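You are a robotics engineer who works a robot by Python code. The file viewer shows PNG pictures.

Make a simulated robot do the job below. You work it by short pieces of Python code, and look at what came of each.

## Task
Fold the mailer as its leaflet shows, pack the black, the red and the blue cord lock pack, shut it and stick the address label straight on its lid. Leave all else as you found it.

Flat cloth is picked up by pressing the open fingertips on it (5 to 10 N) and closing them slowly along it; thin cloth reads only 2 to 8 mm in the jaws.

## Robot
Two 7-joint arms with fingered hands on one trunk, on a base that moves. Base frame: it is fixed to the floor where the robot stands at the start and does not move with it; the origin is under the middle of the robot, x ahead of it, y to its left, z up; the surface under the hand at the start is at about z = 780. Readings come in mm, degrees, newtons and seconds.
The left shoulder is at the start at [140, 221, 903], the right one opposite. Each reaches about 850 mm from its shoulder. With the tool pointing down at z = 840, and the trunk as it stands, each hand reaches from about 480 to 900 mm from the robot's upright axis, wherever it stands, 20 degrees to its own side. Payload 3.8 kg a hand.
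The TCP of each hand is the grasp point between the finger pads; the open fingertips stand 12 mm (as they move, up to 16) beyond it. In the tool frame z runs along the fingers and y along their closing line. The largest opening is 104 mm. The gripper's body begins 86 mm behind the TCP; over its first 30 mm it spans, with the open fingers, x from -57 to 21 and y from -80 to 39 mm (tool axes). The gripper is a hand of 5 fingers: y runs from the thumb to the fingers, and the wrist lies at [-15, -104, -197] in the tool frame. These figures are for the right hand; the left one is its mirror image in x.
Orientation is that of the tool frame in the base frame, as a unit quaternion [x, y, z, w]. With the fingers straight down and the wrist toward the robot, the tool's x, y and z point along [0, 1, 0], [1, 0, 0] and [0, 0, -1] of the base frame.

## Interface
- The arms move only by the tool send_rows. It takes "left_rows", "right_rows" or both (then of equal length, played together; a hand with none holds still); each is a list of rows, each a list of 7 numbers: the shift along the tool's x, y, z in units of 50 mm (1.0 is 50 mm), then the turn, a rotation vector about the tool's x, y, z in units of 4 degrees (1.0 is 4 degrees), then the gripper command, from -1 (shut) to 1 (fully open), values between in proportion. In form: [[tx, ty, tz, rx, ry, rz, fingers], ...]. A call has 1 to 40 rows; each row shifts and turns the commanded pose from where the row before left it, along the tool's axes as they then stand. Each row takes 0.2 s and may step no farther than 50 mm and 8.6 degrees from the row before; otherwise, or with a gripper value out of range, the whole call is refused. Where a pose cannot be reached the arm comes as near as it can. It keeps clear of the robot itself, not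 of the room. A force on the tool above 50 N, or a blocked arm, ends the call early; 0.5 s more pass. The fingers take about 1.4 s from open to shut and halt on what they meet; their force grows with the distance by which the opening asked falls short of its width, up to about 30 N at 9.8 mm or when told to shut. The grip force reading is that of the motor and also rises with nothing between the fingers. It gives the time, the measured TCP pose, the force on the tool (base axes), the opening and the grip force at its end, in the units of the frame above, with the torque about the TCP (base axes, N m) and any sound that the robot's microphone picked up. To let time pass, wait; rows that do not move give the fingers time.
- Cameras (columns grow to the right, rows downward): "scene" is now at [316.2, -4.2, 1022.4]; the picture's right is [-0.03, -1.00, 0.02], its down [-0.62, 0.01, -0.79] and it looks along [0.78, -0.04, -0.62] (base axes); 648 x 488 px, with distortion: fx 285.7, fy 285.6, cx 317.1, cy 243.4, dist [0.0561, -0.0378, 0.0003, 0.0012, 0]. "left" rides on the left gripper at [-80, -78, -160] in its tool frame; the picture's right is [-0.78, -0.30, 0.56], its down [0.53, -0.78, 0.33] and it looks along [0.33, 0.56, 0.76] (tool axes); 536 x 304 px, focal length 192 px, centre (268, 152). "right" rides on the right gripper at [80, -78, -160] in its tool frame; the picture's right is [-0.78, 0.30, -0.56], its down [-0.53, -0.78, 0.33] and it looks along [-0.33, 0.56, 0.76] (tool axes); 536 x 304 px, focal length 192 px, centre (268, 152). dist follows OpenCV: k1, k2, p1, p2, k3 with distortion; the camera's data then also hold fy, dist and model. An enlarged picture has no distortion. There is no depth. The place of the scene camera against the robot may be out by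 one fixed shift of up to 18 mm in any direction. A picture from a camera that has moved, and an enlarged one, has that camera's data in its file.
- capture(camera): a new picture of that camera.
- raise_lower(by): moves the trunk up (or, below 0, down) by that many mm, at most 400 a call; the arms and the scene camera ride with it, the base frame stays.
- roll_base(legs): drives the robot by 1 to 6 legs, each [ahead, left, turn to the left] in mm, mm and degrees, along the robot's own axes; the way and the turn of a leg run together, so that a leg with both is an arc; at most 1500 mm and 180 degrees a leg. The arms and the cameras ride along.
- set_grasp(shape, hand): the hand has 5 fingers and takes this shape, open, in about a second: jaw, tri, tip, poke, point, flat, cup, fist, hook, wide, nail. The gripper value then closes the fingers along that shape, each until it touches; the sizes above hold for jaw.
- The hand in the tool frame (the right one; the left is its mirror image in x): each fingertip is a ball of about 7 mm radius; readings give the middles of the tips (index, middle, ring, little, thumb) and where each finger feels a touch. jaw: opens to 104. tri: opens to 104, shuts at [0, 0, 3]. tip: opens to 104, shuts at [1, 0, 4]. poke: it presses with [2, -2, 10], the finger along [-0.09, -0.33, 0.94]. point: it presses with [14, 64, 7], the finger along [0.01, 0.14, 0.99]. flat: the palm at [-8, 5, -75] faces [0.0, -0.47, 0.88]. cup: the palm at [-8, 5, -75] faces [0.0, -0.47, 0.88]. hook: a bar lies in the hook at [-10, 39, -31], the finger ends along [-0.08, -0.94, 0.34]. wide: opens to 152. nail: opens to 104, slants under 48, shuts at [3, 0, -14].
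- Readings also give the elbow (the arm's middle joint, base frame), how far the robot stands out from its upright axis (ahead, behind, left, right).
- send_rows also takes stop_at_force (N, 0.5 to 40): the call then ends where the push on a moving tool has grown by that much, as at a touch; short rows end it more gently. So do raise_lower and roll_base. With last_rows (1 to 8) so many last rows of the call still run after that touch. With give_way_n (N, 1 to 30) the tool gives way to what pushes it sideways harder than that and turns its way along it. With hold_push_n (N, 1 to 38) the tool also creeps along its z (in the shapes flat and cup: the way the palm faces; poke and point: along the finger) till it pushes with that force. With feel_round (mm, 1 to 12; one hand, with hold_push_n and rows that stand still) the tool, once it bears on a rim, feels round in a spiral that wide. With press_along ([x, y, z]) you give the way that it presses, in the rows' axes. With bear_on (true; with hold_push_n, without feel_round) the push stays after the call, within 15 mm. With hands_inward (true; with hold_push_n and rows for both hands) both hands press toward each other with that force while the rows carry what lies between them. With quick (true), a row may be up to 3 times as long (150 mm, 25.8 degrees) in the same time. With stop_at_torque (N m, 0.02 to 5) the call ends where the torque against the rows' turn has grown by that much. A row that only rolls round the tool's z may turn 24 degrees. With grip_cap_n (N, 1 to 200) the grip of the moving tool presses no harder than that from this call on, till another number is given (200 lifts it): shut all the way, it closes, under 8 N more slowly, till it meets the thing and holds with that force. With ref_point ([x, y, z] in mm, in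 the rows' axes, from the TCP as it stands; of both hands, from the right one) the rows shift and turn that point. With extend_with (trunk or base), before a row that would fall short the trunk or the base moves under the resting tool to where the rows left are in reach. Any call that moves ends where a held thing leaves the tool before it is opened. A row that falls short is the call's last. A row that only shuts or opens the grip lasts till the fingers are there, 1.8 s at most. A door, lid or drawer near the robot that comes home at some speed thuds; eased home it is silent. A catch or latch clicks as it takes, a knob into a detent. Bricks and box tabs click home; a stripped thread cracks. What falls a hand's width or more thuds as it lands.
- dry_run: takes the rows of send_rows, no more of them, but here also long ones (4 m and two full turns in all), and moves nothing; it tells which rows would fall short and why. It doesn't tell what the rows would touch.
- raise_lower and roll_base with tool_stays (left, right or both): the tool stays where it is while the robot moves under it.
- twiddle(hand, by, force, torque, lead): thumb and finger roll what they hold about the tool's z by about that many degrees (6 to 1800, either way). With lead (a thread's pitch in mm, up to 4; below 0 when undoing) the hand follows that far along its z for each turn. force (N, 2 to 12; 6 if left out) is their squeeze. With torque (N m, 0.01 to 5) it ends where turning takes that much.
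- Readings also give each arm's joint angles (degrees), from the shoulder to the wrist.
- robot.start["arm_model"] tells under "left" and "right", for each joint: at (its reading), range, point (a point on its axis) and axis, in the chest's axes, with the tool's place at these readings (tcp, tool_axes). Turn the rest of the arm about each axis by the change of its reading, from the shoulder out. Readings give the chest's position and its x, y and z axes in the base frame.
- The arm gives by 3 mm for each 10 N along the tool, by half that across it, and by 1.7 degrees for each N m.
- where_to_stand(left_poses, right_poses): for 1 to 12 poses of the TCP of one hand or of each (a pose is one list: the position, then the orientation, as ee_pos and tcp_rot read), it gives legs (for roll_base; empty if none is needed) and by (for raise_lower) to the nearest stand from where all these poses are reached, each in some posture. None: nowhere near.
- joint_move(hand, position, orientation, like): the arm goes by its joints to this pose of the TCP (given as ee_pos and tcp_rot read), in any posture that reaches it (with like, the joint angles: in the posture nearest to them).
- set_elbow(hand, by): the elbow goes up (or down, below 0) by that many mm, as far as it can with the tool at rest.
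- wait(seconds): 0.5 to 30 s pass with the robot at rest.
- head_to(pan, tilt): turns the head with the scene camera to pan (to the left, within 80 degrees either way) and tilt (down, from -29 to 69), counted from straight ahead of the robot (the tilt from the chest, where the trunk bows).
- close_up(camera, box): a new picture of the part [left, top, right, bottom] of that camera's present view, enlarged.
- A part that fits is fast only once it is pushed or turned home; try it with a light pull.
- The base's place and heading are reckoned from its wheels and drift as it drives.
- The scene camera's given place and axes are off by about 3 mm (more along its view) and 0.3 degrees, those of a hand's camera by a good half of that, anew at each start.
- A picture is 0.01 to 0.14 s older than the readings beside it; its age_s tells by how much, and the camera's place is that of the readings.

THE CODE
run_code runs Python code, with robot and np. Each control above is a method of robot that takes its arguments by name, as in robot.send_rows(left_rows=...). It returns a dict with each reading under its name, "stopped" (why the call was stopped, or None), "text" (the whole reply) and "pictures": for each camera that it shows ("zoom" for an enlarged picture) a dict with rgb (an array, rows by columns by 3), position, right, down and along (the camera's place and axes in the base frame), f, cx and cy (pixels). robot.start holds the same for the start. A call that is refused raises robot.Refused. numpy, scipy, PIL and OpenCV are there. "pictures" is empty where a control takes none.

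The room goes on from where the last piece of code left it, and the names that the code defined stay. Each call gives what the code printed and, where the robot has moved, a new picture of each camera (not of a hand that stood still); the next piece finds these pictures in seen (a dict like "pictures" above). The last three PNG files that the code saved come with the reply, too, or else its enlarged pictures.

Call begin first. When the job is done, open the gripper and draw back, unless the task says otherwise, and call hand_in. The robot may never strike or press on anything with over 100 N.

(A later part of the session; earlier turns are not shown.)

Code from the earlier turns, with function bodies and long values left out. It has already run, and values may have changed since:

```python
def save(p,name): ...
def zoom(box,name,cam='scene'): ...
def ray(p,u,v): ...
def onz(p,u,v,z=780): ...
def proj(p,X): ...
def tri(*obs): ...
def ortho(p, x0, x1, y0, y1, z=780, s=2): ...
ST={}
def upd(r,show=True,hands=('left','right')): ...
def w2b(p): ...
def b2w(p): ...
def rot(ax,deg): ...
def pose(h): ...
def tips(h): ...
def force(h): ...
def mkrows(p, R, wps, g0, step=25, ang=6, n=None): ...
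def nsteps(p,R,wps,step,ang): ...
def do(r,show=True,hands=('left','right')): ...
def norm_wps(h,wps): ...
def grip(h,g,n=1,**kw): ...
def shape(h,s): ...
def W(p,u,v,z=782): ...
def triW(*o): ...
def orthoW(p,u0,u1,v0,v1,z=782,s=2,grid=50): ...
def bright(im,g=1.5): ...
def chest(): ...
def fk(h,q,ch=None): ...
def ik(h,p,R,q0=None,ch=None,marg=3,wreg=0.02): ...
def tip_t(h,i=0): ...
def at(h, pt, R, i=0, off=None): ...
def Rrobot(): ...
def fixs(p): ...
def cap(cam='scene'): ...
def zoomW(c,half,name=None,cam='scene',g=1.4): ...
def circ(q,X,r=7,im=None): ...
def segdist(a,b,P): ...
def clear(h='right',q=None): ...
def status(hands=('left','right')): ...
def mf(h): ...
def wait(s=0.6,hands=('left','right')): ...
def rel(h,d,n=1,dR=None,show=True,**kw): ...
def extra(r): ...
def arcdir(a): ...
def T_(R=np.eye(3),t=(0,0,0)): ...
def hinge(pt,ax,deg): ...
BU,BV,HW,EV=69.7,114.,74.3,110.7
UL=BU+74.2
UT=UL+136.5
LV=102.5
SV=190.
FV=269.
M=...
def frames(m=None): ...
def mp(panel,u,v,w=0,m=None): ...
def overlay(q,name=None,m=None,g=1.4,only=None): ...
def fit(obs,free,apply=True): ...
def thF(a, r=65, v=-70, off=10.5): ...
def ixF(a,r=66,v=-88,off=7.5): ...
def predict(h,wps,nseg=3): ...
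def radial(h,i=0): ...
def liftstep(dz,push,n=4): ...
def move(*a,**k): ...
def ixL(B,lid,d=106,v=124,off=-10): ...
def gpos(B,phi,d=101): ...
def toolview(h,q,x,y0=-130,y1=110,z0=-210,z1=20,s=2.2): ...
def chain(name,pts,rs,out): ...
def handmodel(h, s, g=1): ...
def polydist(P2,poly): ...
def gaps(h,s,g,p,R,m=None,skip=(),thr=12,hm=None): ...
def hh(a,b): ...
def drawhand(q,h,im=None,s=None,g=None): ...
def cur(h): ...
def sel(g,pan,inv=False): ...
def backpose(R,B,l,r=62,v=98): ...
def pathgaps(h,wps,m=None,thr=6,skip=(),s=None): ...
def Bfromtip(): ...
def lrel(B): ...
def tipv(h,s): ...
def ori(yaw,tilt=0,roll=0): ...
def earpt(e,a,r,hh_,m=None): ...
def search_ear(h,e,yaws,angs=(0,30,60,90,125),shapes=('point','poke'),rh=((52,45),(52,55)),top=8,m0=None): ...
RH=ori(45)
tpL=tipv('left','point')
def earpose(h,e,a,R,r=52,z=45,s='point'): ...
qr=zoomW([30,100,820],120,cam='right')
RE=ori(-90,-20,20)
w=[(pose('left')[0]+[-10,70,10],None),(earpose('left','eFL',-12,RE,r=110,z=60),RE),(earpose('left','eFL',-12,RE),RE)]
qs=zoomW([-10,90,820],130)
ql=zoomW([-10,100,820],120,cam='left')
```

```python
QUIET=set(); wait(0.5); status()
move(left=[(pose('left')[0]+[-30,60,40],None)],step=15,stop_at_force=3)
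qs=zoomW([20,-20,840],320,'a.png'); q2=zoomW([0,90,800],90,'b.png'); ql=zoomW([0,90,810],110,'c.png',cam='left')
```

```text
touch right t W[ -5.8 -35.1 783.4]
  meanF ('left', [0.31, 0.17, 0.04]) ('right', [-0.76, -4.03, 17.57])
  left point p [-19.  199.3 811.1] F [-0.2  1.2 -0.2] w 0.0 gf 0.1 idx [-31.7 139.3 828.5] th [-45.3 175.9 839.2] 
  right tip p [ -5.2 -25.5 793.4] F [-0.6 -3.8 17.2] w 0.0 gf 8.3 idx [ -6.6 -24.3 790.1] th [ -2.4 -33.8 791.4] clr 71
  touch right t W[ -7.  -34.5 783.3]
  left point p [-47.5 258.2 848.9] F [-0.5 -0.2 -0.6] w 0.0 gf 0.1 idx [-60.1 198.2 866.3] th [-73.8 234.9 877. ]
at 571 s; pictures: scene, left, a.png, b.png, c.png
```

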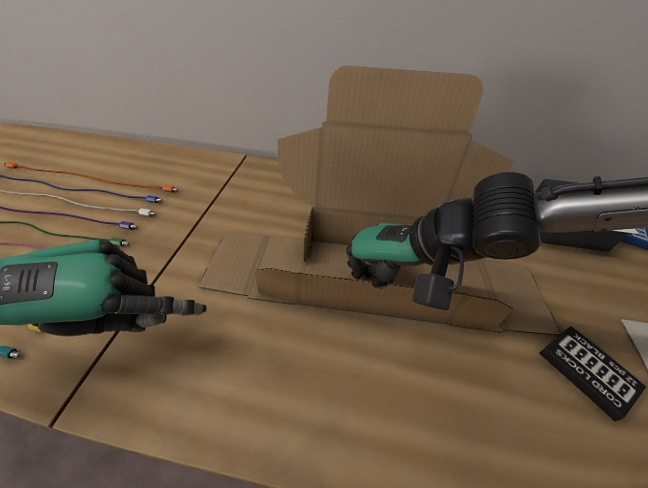

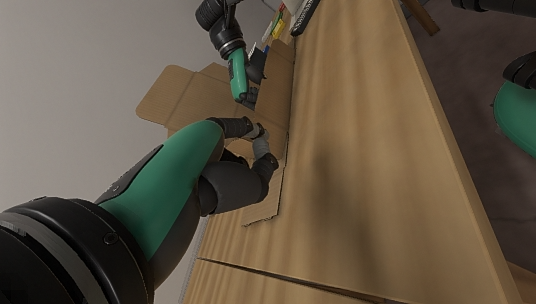

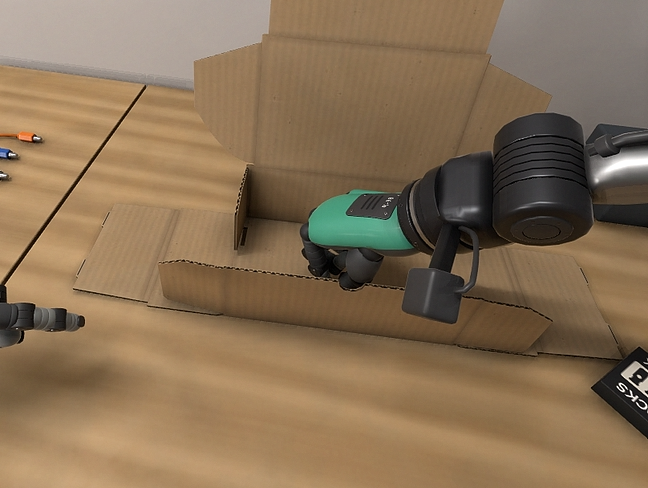

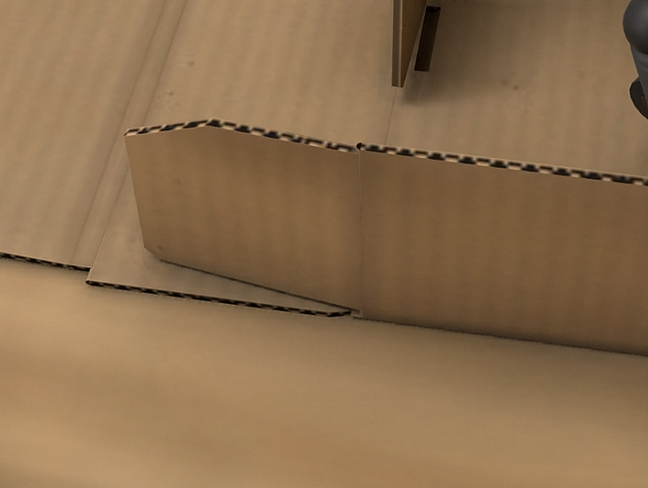

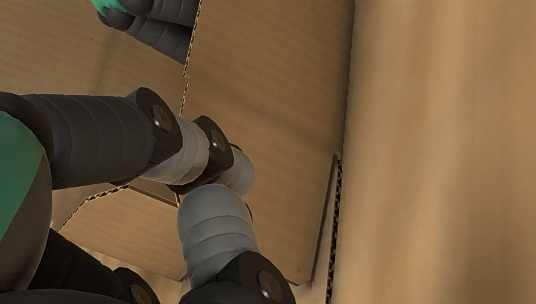

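```python
M.update(x=20,y=-20,yaw=-15,eFL=12,F=92)
fit([(qs,'IL',(64,FV),(112,208)),(qs,'IL',(-64,FV),(73,289)),(qs,'IR',(-64,-FV),(622,359)),(qs,'lid',(UT,LV),(262,35)),(qs,'lid',(UT,-LV),(491,56)),(qs,'lid',(UL+3,LV),(254,162)),(q2,'F',(-BU-HW,EV),(360,144)),(q2,'eFL',(-BU-57,175.3),(125,131)),(q2,'SL',(-BU,SV),(87,282)),(q2,'base',(22.5,105),(431,71)),(q2,'eBL',(BU+3,175.3),(403,84)),(qs,'eFR',(-BU-57,-175.3),(553,320))],['x','y','yaw','F','eFL','B','lid','eBL'])
overlay(qs,'a.png');overlay(q2,'b.png'); print(gaps(*cur('right')))
```

```text
{'x': 27.3, 'y': -43.6, 'yaw': -14.1, 'F': 91.5, 'eFL': 9.2, 'B': 81.8, 'lid': 1.1, 'eBL': 90.5} err [4.4 2.8 0.9 0.1 0.8 0.8 1.  0.5 0.5 2.  0.5 1.2]
{'i/base': 10.1, 'i_tip/base': 0.4, 't/base': 11.6, 't_tip/base': 0.9, 't/F': -2.1, 'i_tip/table': 2.4, 't_tip/table': 2.9}
at 571 s; pictures: a.png, b.png
```

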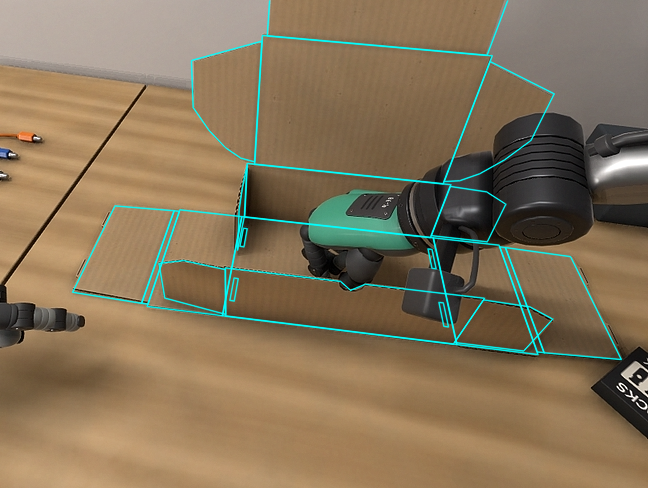

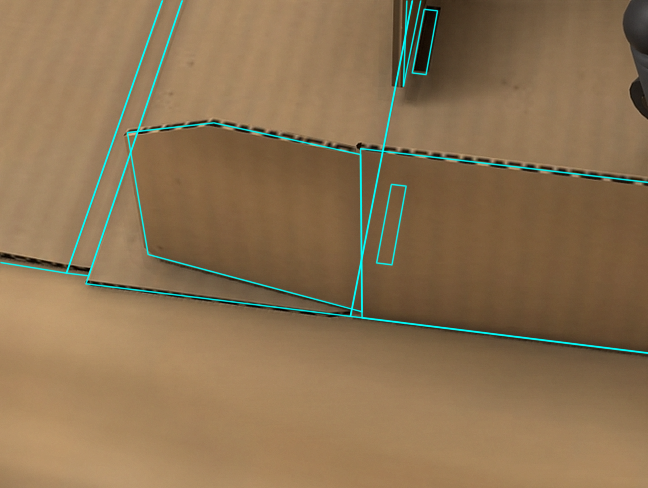

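```python
M.update(B=88,lid=-7)
def bf(p,m=None): return (frames(m)['base']@np.r_[p,1])[:3]
def bori(yaw,tilt=0,roll=0): return ori(yaw+M['yaw'],tilt,roll)
def hold(h,pb,R,F=20,from_z=25):
    # press the fingertips on the base at box point pb
    p=bf([pb[0],pb[1],0])
    move(**{h:[(p+[0,0,12+from_z],R)]},step=15,stop_at_force=4,show=False)
    move(**{h:[(p+[0,0,2],R)]},step=3,stop_at_force=3,show=False)
    return rel(h,[0,0,0],6,hold_push_n=F,bear_on=True,press=[0,0,-1])
rel('right',[4,0,10],2,show=False); move(right=[([22,-30,900],None)],step=15)
shape('right','tri'); grip('right',0.4,3,grip_cap_n=200)
RH=bori(65); w=[(bf([-2,0,110]),RH),(bf([-2,0,15]),RH)]; print(pathgaps('right',w,thr=10),predict('right',w)[:2])
move(right=w[:1]); hold('right',[-2,0],RH,12)
def drag(h,x,y,yaw,F=12,step=6):
    p,R=pose(h);T0=frames()['base'];T1=frames(dict(M,x=x,y=y,yaw=yaw))['base'];D=T1@np.linalg.inv(T0)
    r=move(**{h:[((D@np.r_[p,1])[:3],D[:3,:3]@R)]},step=step,ang=2,hold_push_n=F,bear_on=True,press_along=[float(a) for a in R.T@[0,0,-1]])
    M.update(x=x,y=y,yaw=yaw)
drag('right',10,25,0)
qs=zoomW([20,20,840],320); overlay(qs,'a.png')
```

```text
right tip p [ 21.7 -32.  900.5] F [ 0.2 -0.1  0.1] w 0.0 gf 7.7 idx [ 21.3 -29.5 897.4] th [ 23.5 -39.9 898.6] clr 93
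  right tri p [ 23.  -30.8 899.9] F [-0.3 -1.   0.9] w 72.7 gf 0.0 idx [ 48.1   6.3 895.9] th [ -7.7 -61.6 897.5] clr 93
{'i_tip/base': 4.0, 'm_tip/base': 4.0, 't_tip/base': 4.5, 'i_tip/table': 6.0, 'm_tip/table': 6.0, 't_tip/table': 6.5} (54, 0)
  right tri p [ 24.1 -43.4 892. ] F [-0.1 -0.8  0. ] w 72.8 gf 0.1 idx [ 45.2  -3.9 888. ] th [ -3.2 -77.2 889.6] clr 78
STOPPED: stopped in row 11 (right hand): the force on the tool changed by as much as was asked; the commanded pose now lies on the row's line, as far along as the tool g
  touch right m W[ 61.9 -16.2 781.9]
  touch right m W[ 60.7 -16.4 782.9] t W[ -9.  -79.3 782.4]
  right tri p [ 26.2 -43.  794.1] F [ 1.5 -2.1 12.3] w 71.3 gf 0.1 idx [ 47.4  -3.6 790.2] th [ -1.7 -77.6 791.1] clr 56
  touch right i W[ 17.4  70.1 784.4] m W[ 36.5  58.7 785. ] t W[-15.2 -16.6 784.1]
  right tri p [  9.5  25.5 795. ] F [ 1.  -2.7  9.7] w 68.2 gf 2.4 idx [ 19.3  65.5 791.8] th [ -9.3 -15.3 791.5] clr 60
at 587 s; pictures: scene, right, a.png
```

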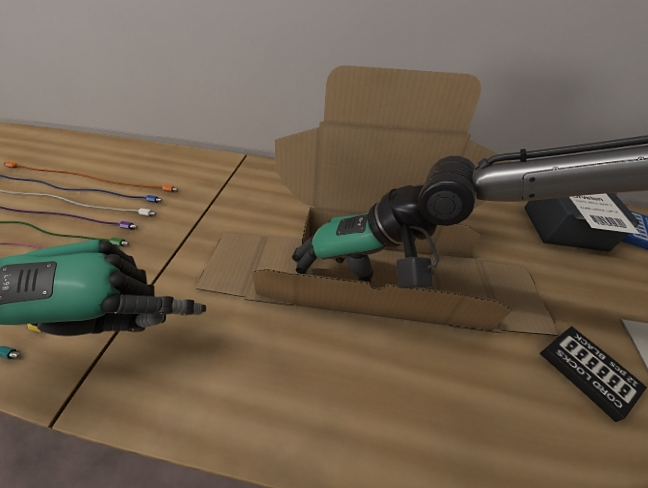

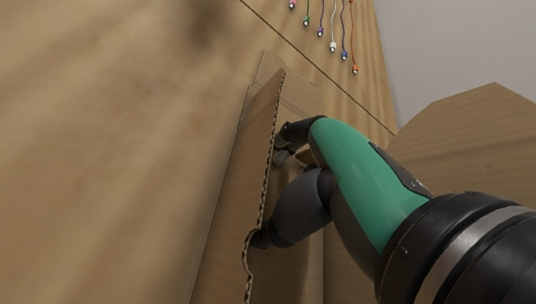

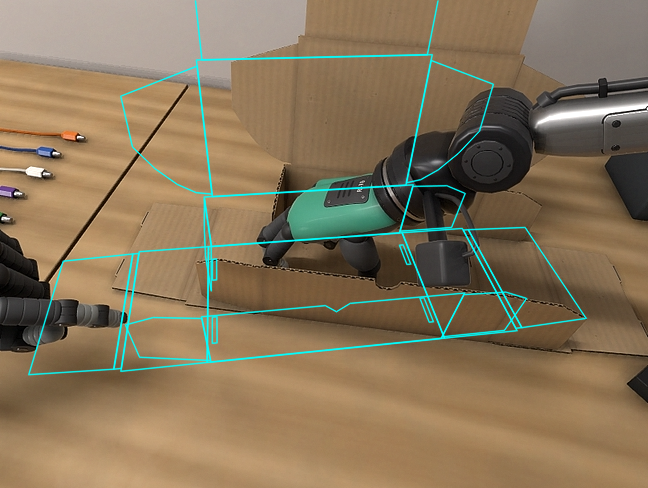

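```python
M.update(x=27,y=-41,yaw=-14)
fit([(qs,'IL',(-64,FV),(113,287)),(qs,'SL',(-BU,SV),(184,305)),(qs,'F',(-BU-HW,10.5),(375,283)),(qs,'eFL',(-BU-57,175.3),(198,261)),(qs,'eFR',(-BU-57,-175.3),(585,317)),(qs,'SR',(-BU,-SV),(571,351))],['x','y','yaw'])
rel('right',[0,0,12],2,show=False)
RH=bori(75); w=[(bf([-2,0,26]),RH,0.4),(None,None,1.0)]; print(pathgaps('right',w,thr=10),predict('right',w)[:2])
move(right=w,step=12,stop_at_force=4); grip('right',1.0,3); hold('right',[-2,0],RH,12,from_z=8)
print(ST['right_touch'],ST['right_fingertips'])
drag('right',20,-15,-9)
qs=zoomW([20,20,840],320); overlay(qs,'a.png')
```

```text
{'x': 26.3, 'y': -40.2, 'yaw': -14.3} err [2.4 2.  3.1 1.4 0.7 1.3]
{'i_tip/base': 8.4, 'm_tip/base': 8.4, 't_tip/base': 8.6} (46, 0)
  right tri p [ 25.7 -39.4 808.3] F [-0.4  0.   0.3] w 102.0 gf 0.2 idx [ 47.3  16.6 804.6] th [ -3.7 -91.7 807.2] clr 47
  right tri p [ 25.6 -39.3 808.3] F [1.3 1.3 0.3] w 102.0 gf 0.1 idx [ 47.1  15.9 804.9] th [ -3.8 -91.6 807.2] clr 47
STOPPED: stopped in row 5 (right hand): the force on the tool changed by as much as was asked; the commanded pose now lies on the row's line, as far along as the tool go
  touch right m W[ 61.4  11.3 784. ] t W[ -6.9 -89.3 784.7]
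  right tri p [ 23.3 -38.  793.2] F [-2.1 -2.6 12.9] w 99.4 gf 0.0 idx [ 44.8  17.3 791.9] th [ -5.6 -89.7 791. ] clr 41
[None, [-9.0, 61.4, 10.9], None, None, [1.2, -59.7, 7.0]] [[8.3, 58.7, 2.8], [-9.3, 57.6, 3.9], [-26.0, -7.2, -56.0], [-35.9, -8.1, -62.4], [-0.2, -59.3, 0.7]]
  touch right m W[ 55.3  41.7 783.9] t W[ -5.  -70.8 783.2]
  right tri p [ 20.6 -14.1 792.6] F [ 1.7 -3.8  8.6] w 101.6 gf 0.1 idx [ 37.1  42.8 791.4] th [ -4.1 -70.  789.2] clr 42
at 598 s; pictures: scene, right, a.png
```

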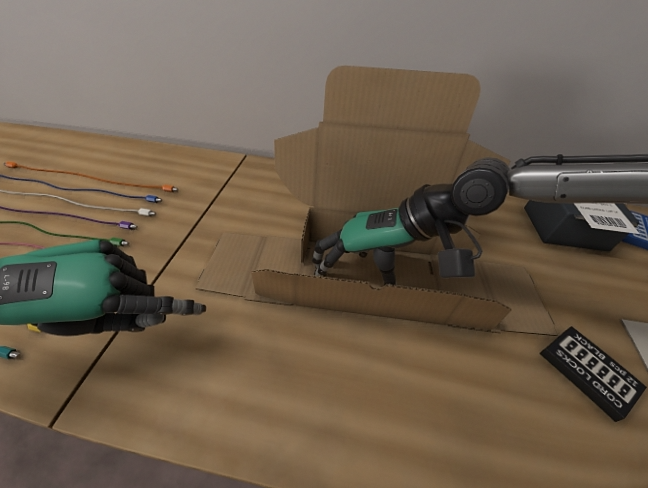

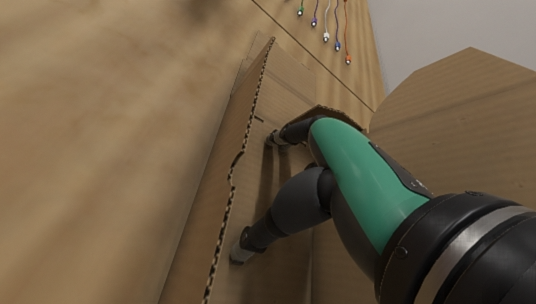

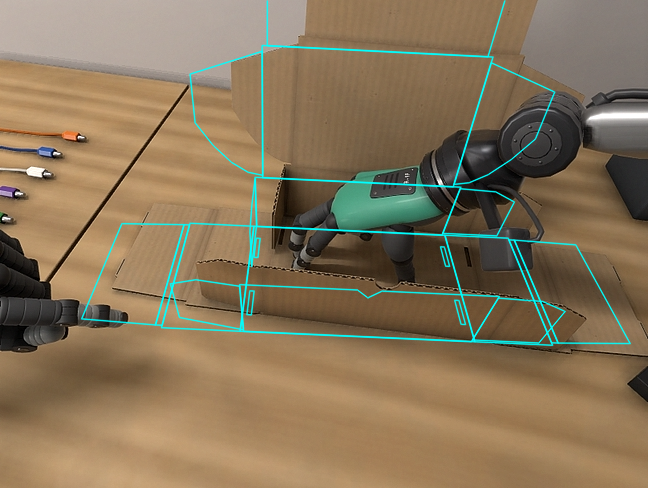

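```python
M.update(x=26.3,y=-40.2,yaw=-14.3)
rel('right',[0,0,12],2,show=False)
RH=bori(70); w=[(bf([-2,-5,26]),RH,0.5)]; print(pathgaps('right',w,thr=8))
move(right=w,step=12,stop_at_force=4); hold('right',[-2,-5],RH,28,from_z=8)
QUIET={'right'}
for yaw,tilt,roll in ((-90,-10,20),(-80,-10,20),(-90,0,20),(-90,-15,10),(-75,-10,10)):
    RE=bori(yaw,tilt,roll);worst={}
    for a in (0,30,60,90,126):
        X,m=earpt('eFL',a,54,19)
        for k,v in gaps('left','point',1,X-RE@tpL,RE,m,thr=8,skip=[('i_tip','eFL')]).items(): worst[k]=min(worst.get(k,99),v)
    print(yaw,tilt,roll,worst,hh(('left','point',1,X-RE@tpL,RE),cur('right')),ik('left',X-RE@tpL,RE)[1:])
qs=zoomW(bf([-30,90,30]),130); overlay(qs,'a.png')
```

```text
{'i_tip/base': 6.4, 'm_tip/base': 6.4, 't_tip/base': 6.5}
  right tri p [ 23.5 -45.  809.1] F [ 0.8 -0.3 -0.8] w 79.7 gf 0.1 idx [ 42.2  -2.5 805.3] th [ -2.7 -82.7 806.3] clr 51
STOPPED: stopped in row 5 (right hand): the force on the tool changed by as much as was asked; the commanded pose now lies on the row's line, as far along as the tool go
  touch right m W[ 61.1 -12.7 782.7]
  touch right m W[ 57.6  -8.4 784.4] t W[ -8.7 -85.6 783.8]
  right tri p [ 25.5 -41.4 794.2] F [-1.4 -1.9 27.9] w 79.0 gf 0.0 idx [ 44.1   1.1 790.8] th [ -1.8 -81.9 791. ] clr 49
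-90 -10 20 {'i/eFL': 0.0} (35, 'i_tip', 'i') (0.0, 0.0)
-80 -10 20 {'i/eFL': -1.1} (35, 'i_tip', 'i') (0.0, 0.0)
-90 0 20 {'i/eFL': -2.0, 'r/eBL': 6.7} (35, 'i_tip', 'i') (0.0, 0.0)
-90 -15 10 {'i/eFL': 0.4} (35, 'i_tip', 'i') (0.0, 0.0)
-75 -10 10 {'i/eFL': 0.3} (35, 'i_tip', 'i') (0.0, 0.0)
at 604 s; pictures: scene, right, a.png
```

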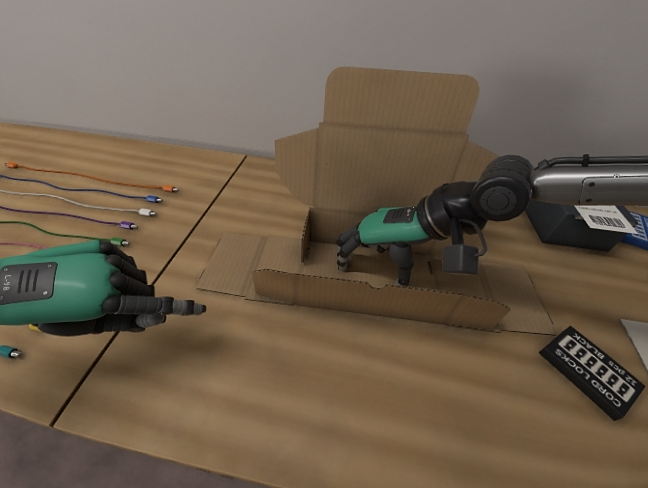

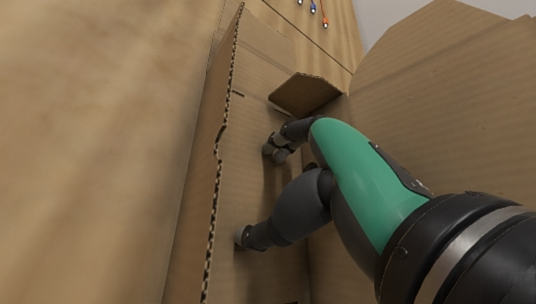

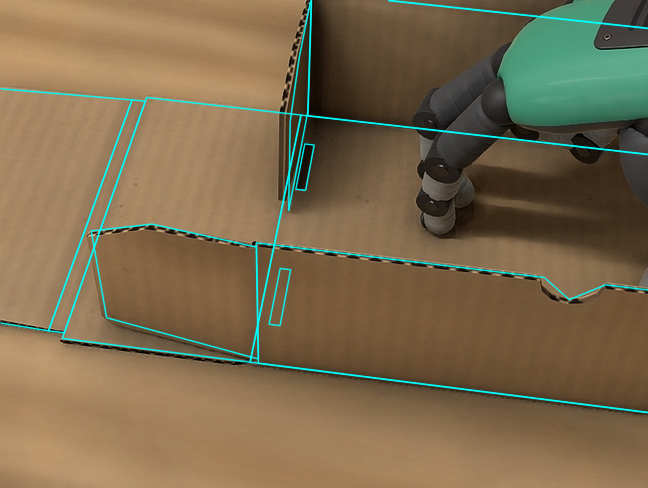

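```python
RE=bori(-90,-15,12)
def sweep(h,e,RE,angs,r=54,z=18,lim=4.0,s='point',step=4):
    for a in angs:
        rr=move(**{h:[(earpose(h,e,a,RE,r,z,s),RE)]},step=step,show=False,stop_at_force=lim)
        do(robot.wait(seconds=0.5),False); f=mf(h); print(a,'F',np.round(f,1),'tip',tips(h)[0])
        if np.linalg.norm(f)>lim or rr.get('stopped'): print('HALT'); return False
    return True
QUIET={'right','left'}
w=[(earpose('left','eFL',-8,RE,r=110,z=40),RE),(earpose('left','eFL',-5,RE,54,18),RE)]
print(pathgaps('left',w),predict('left',w)[:2])
move(left=w,step=15,stop_at_force=3)
ok=sweep('left','eFL',RE,(10,20,30,42,55,70))
M['eFL']=70
qs=zoomW(bf([-30,90,30]),130); overlay(qs,'a.png');ql=zoomW(bf([-30,110,20]),100,cam='left');overlay(ql,'b.png')
```

```text
{} (999, 0)
  left point p [ 14.3 197.3 786. ] F [ 0.4 -0.1 -0.2] w 0.0 gf 0.1 idx [-13.6 141.9 800.6] th [-14.7 179.6 815.4] 
10 F [ 0.3 -0.2  0.1] tip [  0.8 138.5 798.6]
20 F [-0.9  0.3 -0.3] tip [  9.4 135.1 799.6]
30 F [-1.2  0.5  0.5] tip [ 17.  130.6 801.1]
42 F [-0.5  0.8  0.4] tip [ 29.9 123.3 799.1]
55 F [-0.3  1.4 -0.3] tip [ 32.9 114.2 797.9]
70 F [-0.2  0.5 -0.1] tip [ 39.9  98.1 798.9]
at 621 s; pictures: scene, left, a.png, b.png
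```

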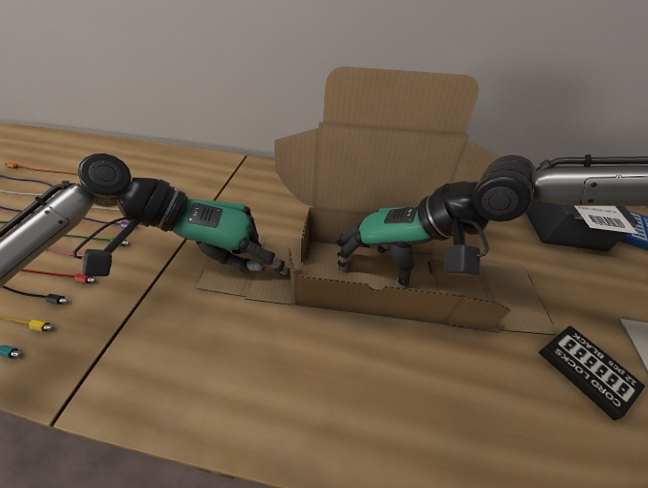

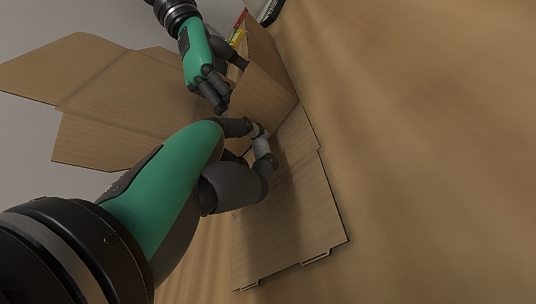

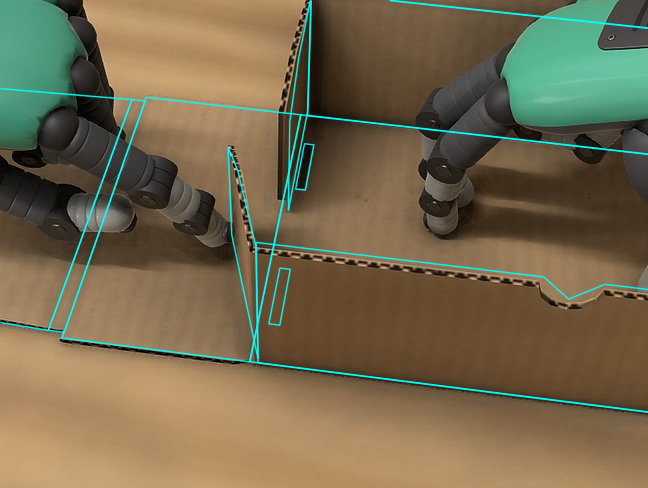

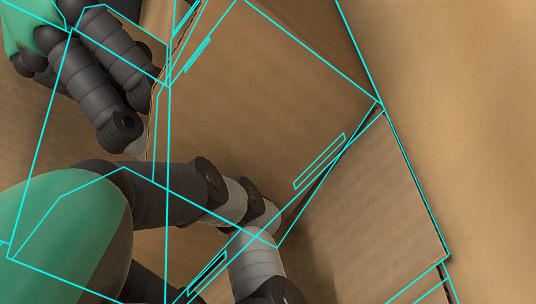

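```python
ok=sweep('left','eFL',RE,(85,100,114,128),r=52)
move(left=[(earpose('left','eFL',a,RE,52,18),RE) for a in (110,90,65)],step=6)
move(left=[(pose('left')[0]+[10,40,40],None)],step=15)
M['eFL']=90
qs=zoomW(bf([0,90,30]),130); overlay(qs,'a.png');ql=zoomW(bf([0,110,30]),120,cam='left');overlay(ql,'b.png');qr=zoomW(bf([0,110,30]),120,cam='right');overlay(qr,'c.png')
```

```text
85 F [-0.3  0.7  0.1] tip [ 40.1  87.1 798.9]
100 F [ 0.1  0.7 -0.2] tip [ 37.1  71.2 797.7]
114 F [ 0.4  1.4 -0.3] tip [ 33.4  61.3 797.8]
128 F [ 0.3  0.9 -0.2] tip [ 27.2  50.2 799.8]
  left point p [ 64.  159.8 786.8] F [-0.2 -0.3  0.2] w 95.9 gf 0.1 idx [ 35.4 103.5 800.5] th [ 35.1 141.8 816.1] 
  left point p [ 72.9 200.  826. ] F [0.  0.  0.3] w 95.9 gf 0.1 idx [ 44.2 143.7 839.7] th [ 44.  182.  855.3]
at 633 s; pictures: scene, right, left, a.png, b.png, c.png
```

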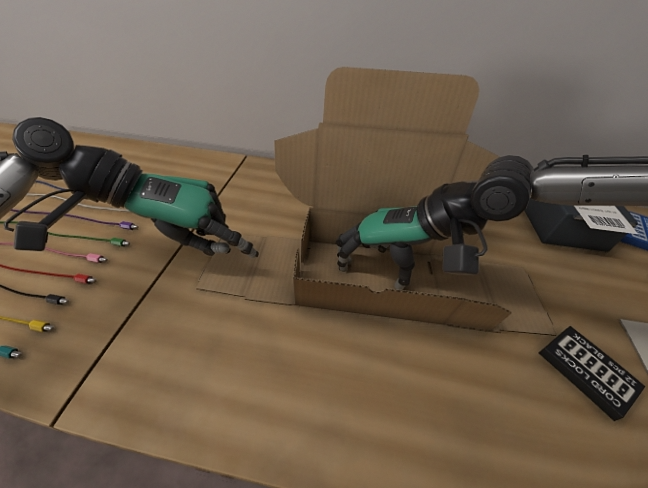

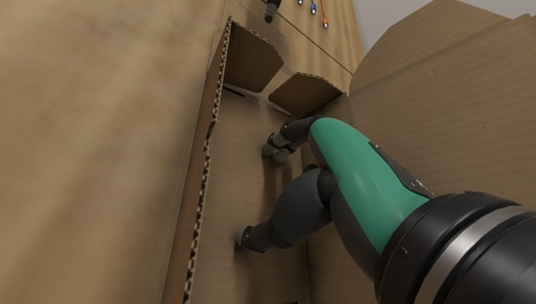

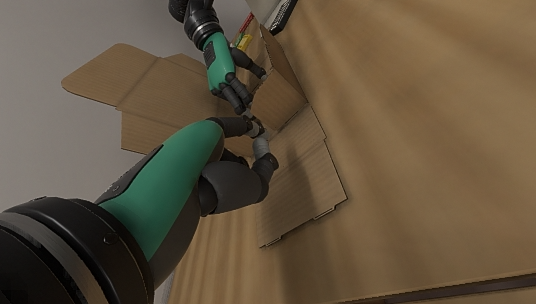

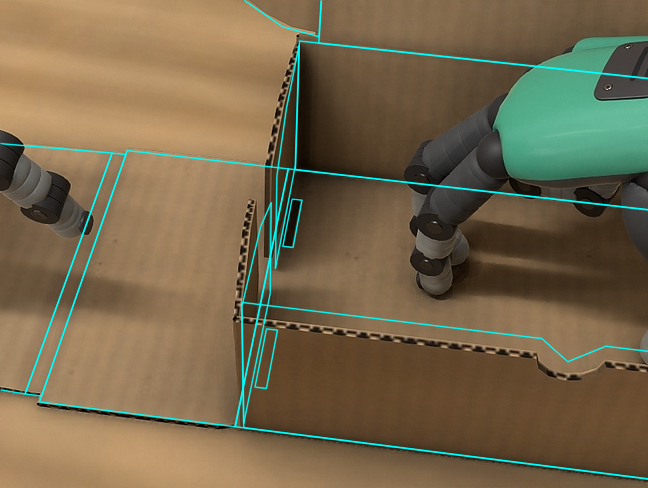

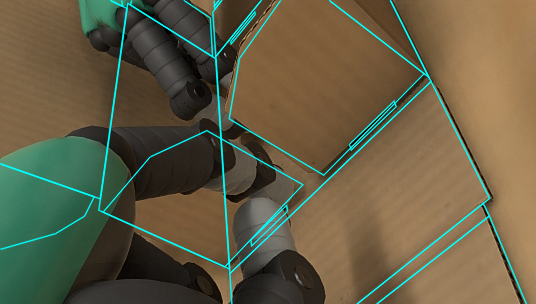

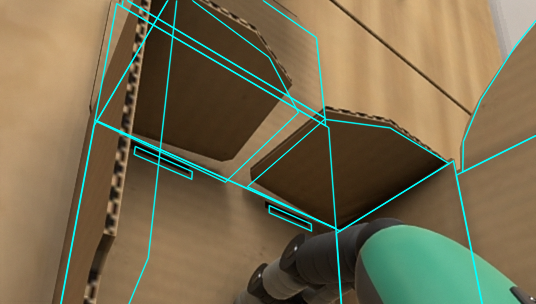

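```python
fit([(qs,'F',(-BU-HW,10.5),(538,352)),(qs,'F',(-BU-HW,EV),(238,317)),(qs,'eFL',(-BU-57,175.3),(255,202)),(qs,'B',(UL,EV),(299,36)),(qs,'eBL',(BU+3,175.3),(271,258)),(qs,'base',(51,105),(301,200)),(qs,'base',(22.5,105),(294,247)),(qs,'SL',(-BU,SV),(39,402)),(qs,'SL',(BU,SV),(127,151)),(qr,'eFL',(-BU-57,175.3),(292,88)),(qr,'eBL',(BU+57,175.3),(322,112))],['x','y','yaw','F','eFL','B','eBL'])
overlay(qs,'a.png');overlay(qr,'c.png')
```

```text
{'x': 26.1, 'y': -40.0, 'yaw': -14.3, 'F': 86.9, 'eFL': 85.2, 'B': 86.9, 'eBL': 88.3} err [1.1 0.2 0.4 1.2 3.3 0.2 0.7 0.2 0.4 1.5 2.4]
at 633 s; pictures: a.png, c.png
```

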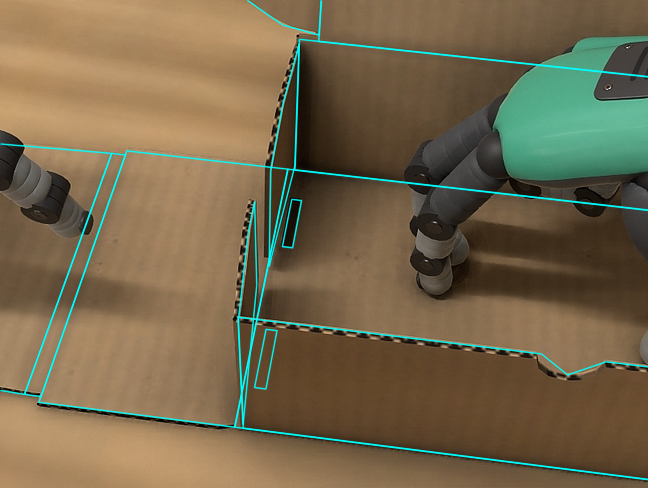

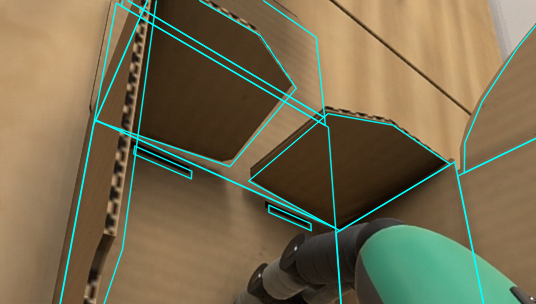

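```python
S=cap(); print('black',[W(S,*p,800).round() for p in ((540,350),(570,326),(645,382),(617,412))])
QUIET=set()
rel('right',[0,0,15],2,show=False); move(right=[(pose('right')[0]+[0,0,100],None)],step=20,show=False)
move(right=[([-130,-150,960],ori(10))],left=[([-20,230,930],ori(-40))])
shape('left','jaw'); grip('left',-0.1,3)
RG=bori(0,-3); pg=mp('F',-BU-50,45,-1.3)
w=[(pg+[0,0,70],RG),(pg,RG)]; print(pathgaps('left',w,thr=10))
move(left=w,step=15,stop_at_force=3)
grip('left',-0.7,2); grip('left',-1,3); wait(0.5,['left'])
qs=zoomW(bf([0,0,30]),300); overlay(qs,'a.png')
```

```text
black [array([-125., -230.,  800.]), array([ -98., -297.,  800.]), array([-183., -342.,  800.]), array([-207., -275.,  800.])]
  >> right hand out of reach, approached as far as the arm can: row 8 (row 8: joint 4 at its end (1 is at the shoulder); short by 21.0 mm and 5.0 degrees)
  left point p [ -2.3 225.1 910.3] F [ 0.4  0.2 -0.1] w 95.9 gf 0.0 idx [ 24.9 166.8 915.2] th [  0.6 190.5 938.8] 
  right tri p [ -81.9 -118.1  940.8] F [-0.  -0.6  0.2] w 77.3 gf 0.0 idx [-43.1 -91.2 936.4] th [-124.8 -136.7  937.8] clr 106
Traceback (most recent call last):
  File "code82", line 4, in <module>
    move(right=[([-130,-150,960],ori(10))],left=[([-20,230,930],ori(-40))])
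    ~~~~^^^^^^^^^^^^^^^^^^^^^^^^^^^^^^^^^^^^^^^^^^^^^^^^^^^^^^^^^^^^^^^^^^^
  File "code46", line 4, in move
    if not k.get('dry') and 'out of reach' in r['text']: raise Exception('fell short')
                                                         ^^^^^^^^^^^^^^^^^^^^^^^^^^^^^
Exception: fell short
at 638 s; pictures: scene, right, left
```

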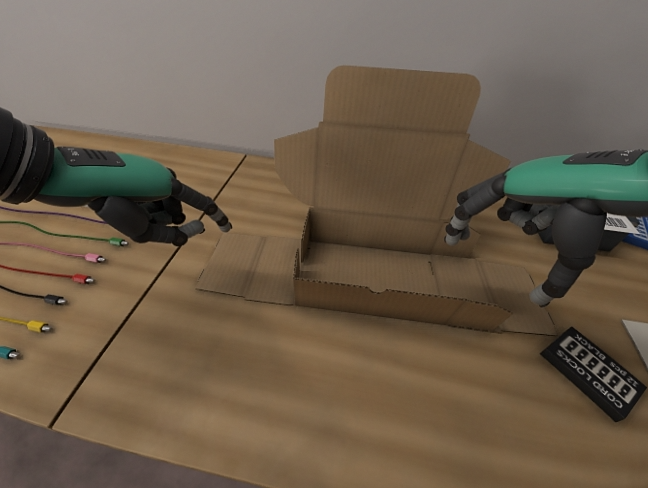

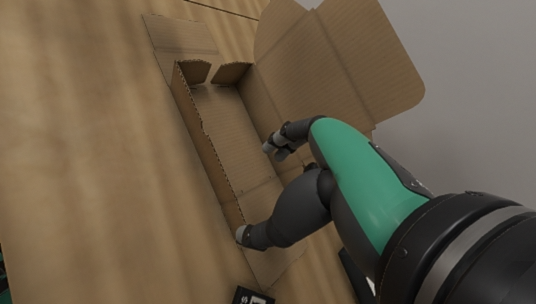

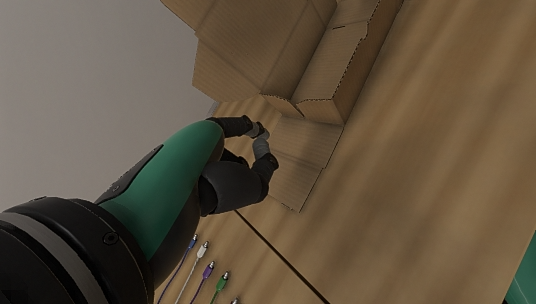

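```python
r=do(robot.roll_base(legs=[[-120,0,0]],stop_at_force=10)); print(r['robot x, y, heading'])
move(right=[([-120,-190,960],ori(25))],left=[([-40,180,930],ori(-25))])
shape('left','jaw'); grip('left',-0.1,3)
do(robot.head_to(pan=-12,tilt=24),False)
qs=zoomW(bf([0,0,30]),300); overlay(qs,'a.png'); ql=zoomW(bf([-20,40,40]),150,cam='left'); overlay(ql,'b.png')
```

```text
left point p [-119.9  224.2  909.9] F [-0.8  0.8 -1.1] w 95.9 gf 0.0 idx [-92.8 165.8 914.6] th [-116.9  189.5  938.3] 
  right tri p [-200.5 -120.1  941.5] F [0.2 1.1 0.3] w 77.3 gf 0.0 idx [-161.7  -93.2  937.1] th [-243.4 -138.5  938.5] clr 197
[-49.0, 191.5, 32.2]
  left point p [-40.2 179.8 928.8] F [-0.3  0.2  0.3] w 95.9 gf 0.0 idx [ 11.  140.4 929.4] th [-19.8 149.8 955.4] 
  right tri p [-120.1 -189.8  958.7] F [-0.3  0.8 -0.4] w 77.3 gf 0.0 idx [ -81.8 -162.1  954.3] th [-162.6 -209.2  955.7] clr 115
  left jaw p [-39.6 178.2 929.1] F [ 0.4  0.2 -0.9] w 47.0 gf 0.0 idx [-15.2 160.  924.4] th [-68.6 192.2 926.4]
at 646 s; pictures: scene, right, left, a.png, b.png
```

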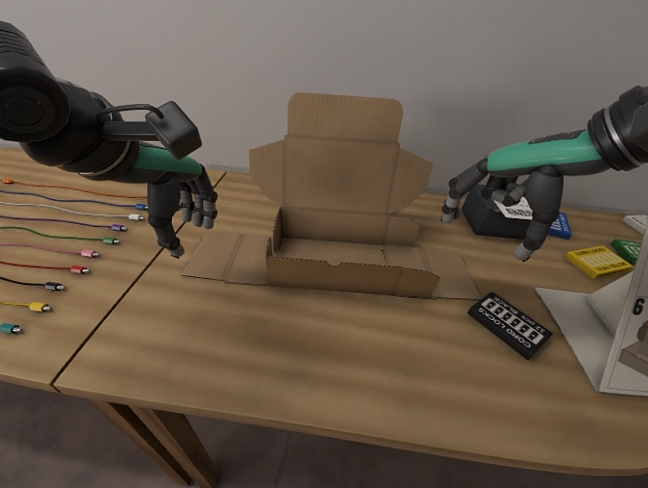

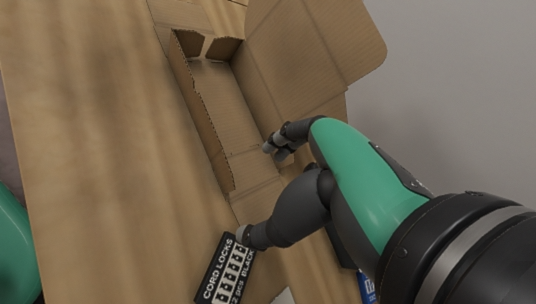

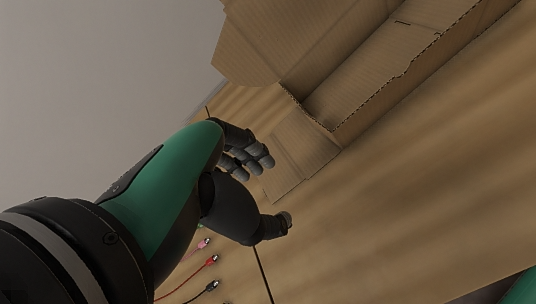

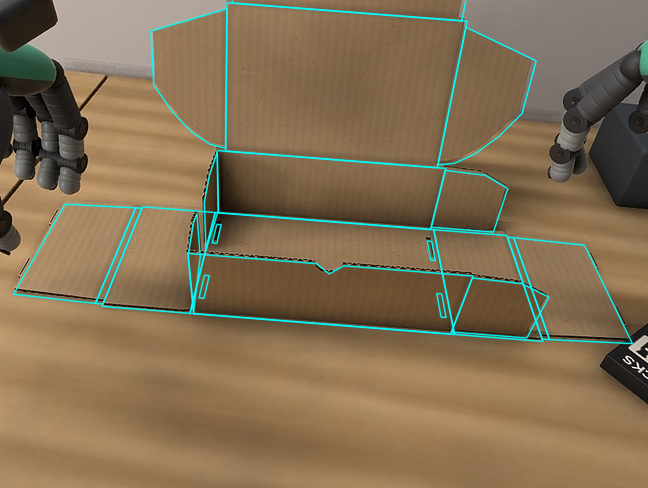

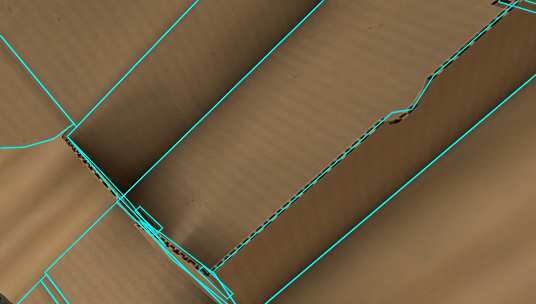

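```python
RG=bori(0,-2); pg=mp('F',-BU-48,38,-1.3)
w=[(pg+[0,0,70],RG),(pg,RG)]; print(pathgaps('left',w,thr=10))
move(left=w,step=15,stop_at_force=3)
grip('left',-0.7,2); grip('left',-1,3); wait(0.5,['left'])
def carry(h,wps,step=10,lift=0,**kw):
    p,R=pose(h);T0i=np.linalg.inv(frames()['base']);w=[]
    for x,y,yaw in wps:
        D=frames(dict(M,x=x,y=y,yaw=yaw))['base']@T0i; w.append(((D@np.r_[p,1])[:3]+[0,0,lift],D[:3,:3]@R))
    r=move(**{h:w},step=step,ang=2.5,**kw); M.update(x=x,y=y,yaw=yaw); return r
carry('left',[(35,50,-14.3),(35,60,-25),(35,60,-35)],stop_at_force=6)
qs=zoomW(bf([0,0,30]),300); overlay(qs,'a.png')
```

```text
{}
  left jaw p [-35.1  16.4 830.9] F [0.2 0.3 0.2] w 47.0 gf 0.2 idx [ -7.6   3.1 827.1] th [-66.1  24.7 827.2] 
  left jaw p [-35.   16.4 831.3] F [-0.6 -0.7 -1. ] w 14.5 gf 0.0 idx [-22.5   6.6 827.8] th [-49.6  20.6 827.1] 
  touch left i W[-34.7   9.8 826.8] m W[-33.7  25.1 827.7] r W[-32.1  43.6 831.2] t W[-37.1  16.2 829.7]
  left jaw p [-35.6  16.5 831.1] F [ 0.4  0.  -0.2] w 0.0 gf 29.9 idx [-30.7   8.4 827.6] th [-41.3  16.1 829.1] 
  touch left i W[-34.5   8.2 827. ] m W[-33.2  25.7 827.4] r W[-31.8  43.2 831. ] t W[-36.8  16.6 829.2]
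  meanF ('left', [0.16, 0.27, -0.06])
  touch left i W[ -3.3 126.9 825.7] m W[  3.7 143.5 827.5] r W[  9.4 158.4 830.7] t W[ -2.4 134.7 828.7]
  left jaw p [ -1.7 134.  830.5] F [-0.5  1.4  0.8] w 0.0 gf 29.1 idx [  0.7 125.2 826.3] th [ -6.4 136.2 827.9]
at 666 s; pictures: scene, left, a.png
```

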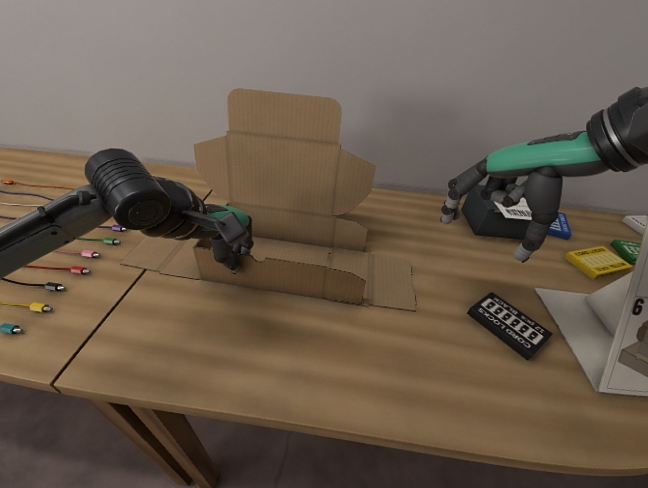

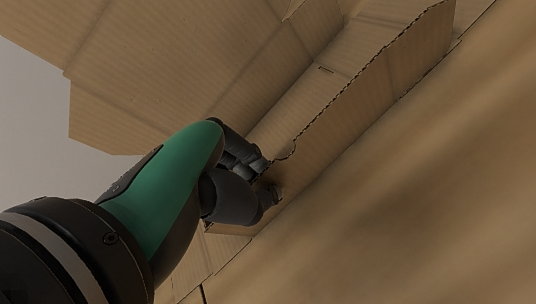

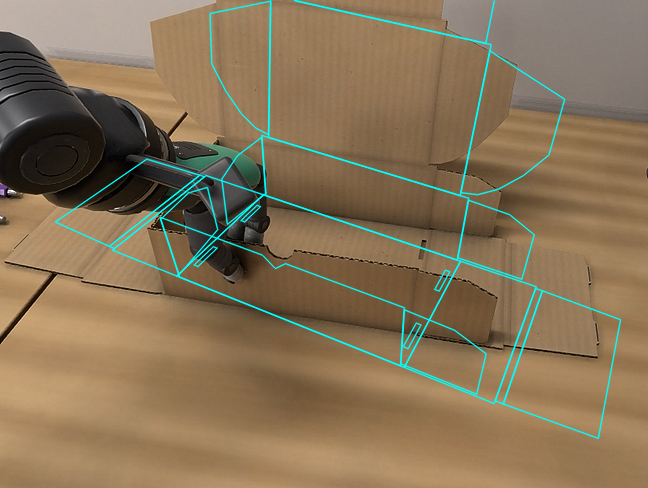

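```python
p,R=pose('left'); move(left=[(p,rot('z',15)@R)],show=False); grip('left',-0.2,3); rel('left',[0,0,75],5)
shape('left','tri'); grip('left',0.5,2)
move(left=[([40,150,920],ori(-70))])
M.update(x=52,y=82,yaw=-16)
qs=zoomW(bf([0,-40,30]),260); overlay(qs,'a.png'); qr=zoomW(bf([0,-100,30]),150,cam='right'); overlay(qr,'b.png')
```

```text
touch left i W[ -2.6 128.2 826.4] m W[  1.3 145.3 827. ] r W[  4.6 161.3 829.5] t W[ -3.3 135.8 827.9]
  left jaw p [ -2.3 134.  830.4] F [ 0.  -0.1  0.9] w 41.3 gf 0.1 idx [ 22.7 118.2 828. ] th [-29.3 143.7 825.6] 
  left jaw p [ -1.5 131.5 904.9] F [-0.8  0.2 -0.5] w 41.3 gf 0.0 idx [ 23.5 115.7 902.4] th [-28.5 141.2 900.2] 
  left tri p [ -1.3 131.7 904.9] F [ 0.1  0.5 -0.1] w 79.4 gf 0.0 idx [ 39.5 108.3 902.7] th [-44.4 147.9 900. ] 
  left tri p [ 39.7 151.4 919.2] F [-0.6 -0.7 -0.9] w 80.2 gf 0.0 idx [ 47.9 105.1 915.4] th [ 24.3 195.4 916.8]
at 674 s; pictures: scene, left, a.png, b.png
```

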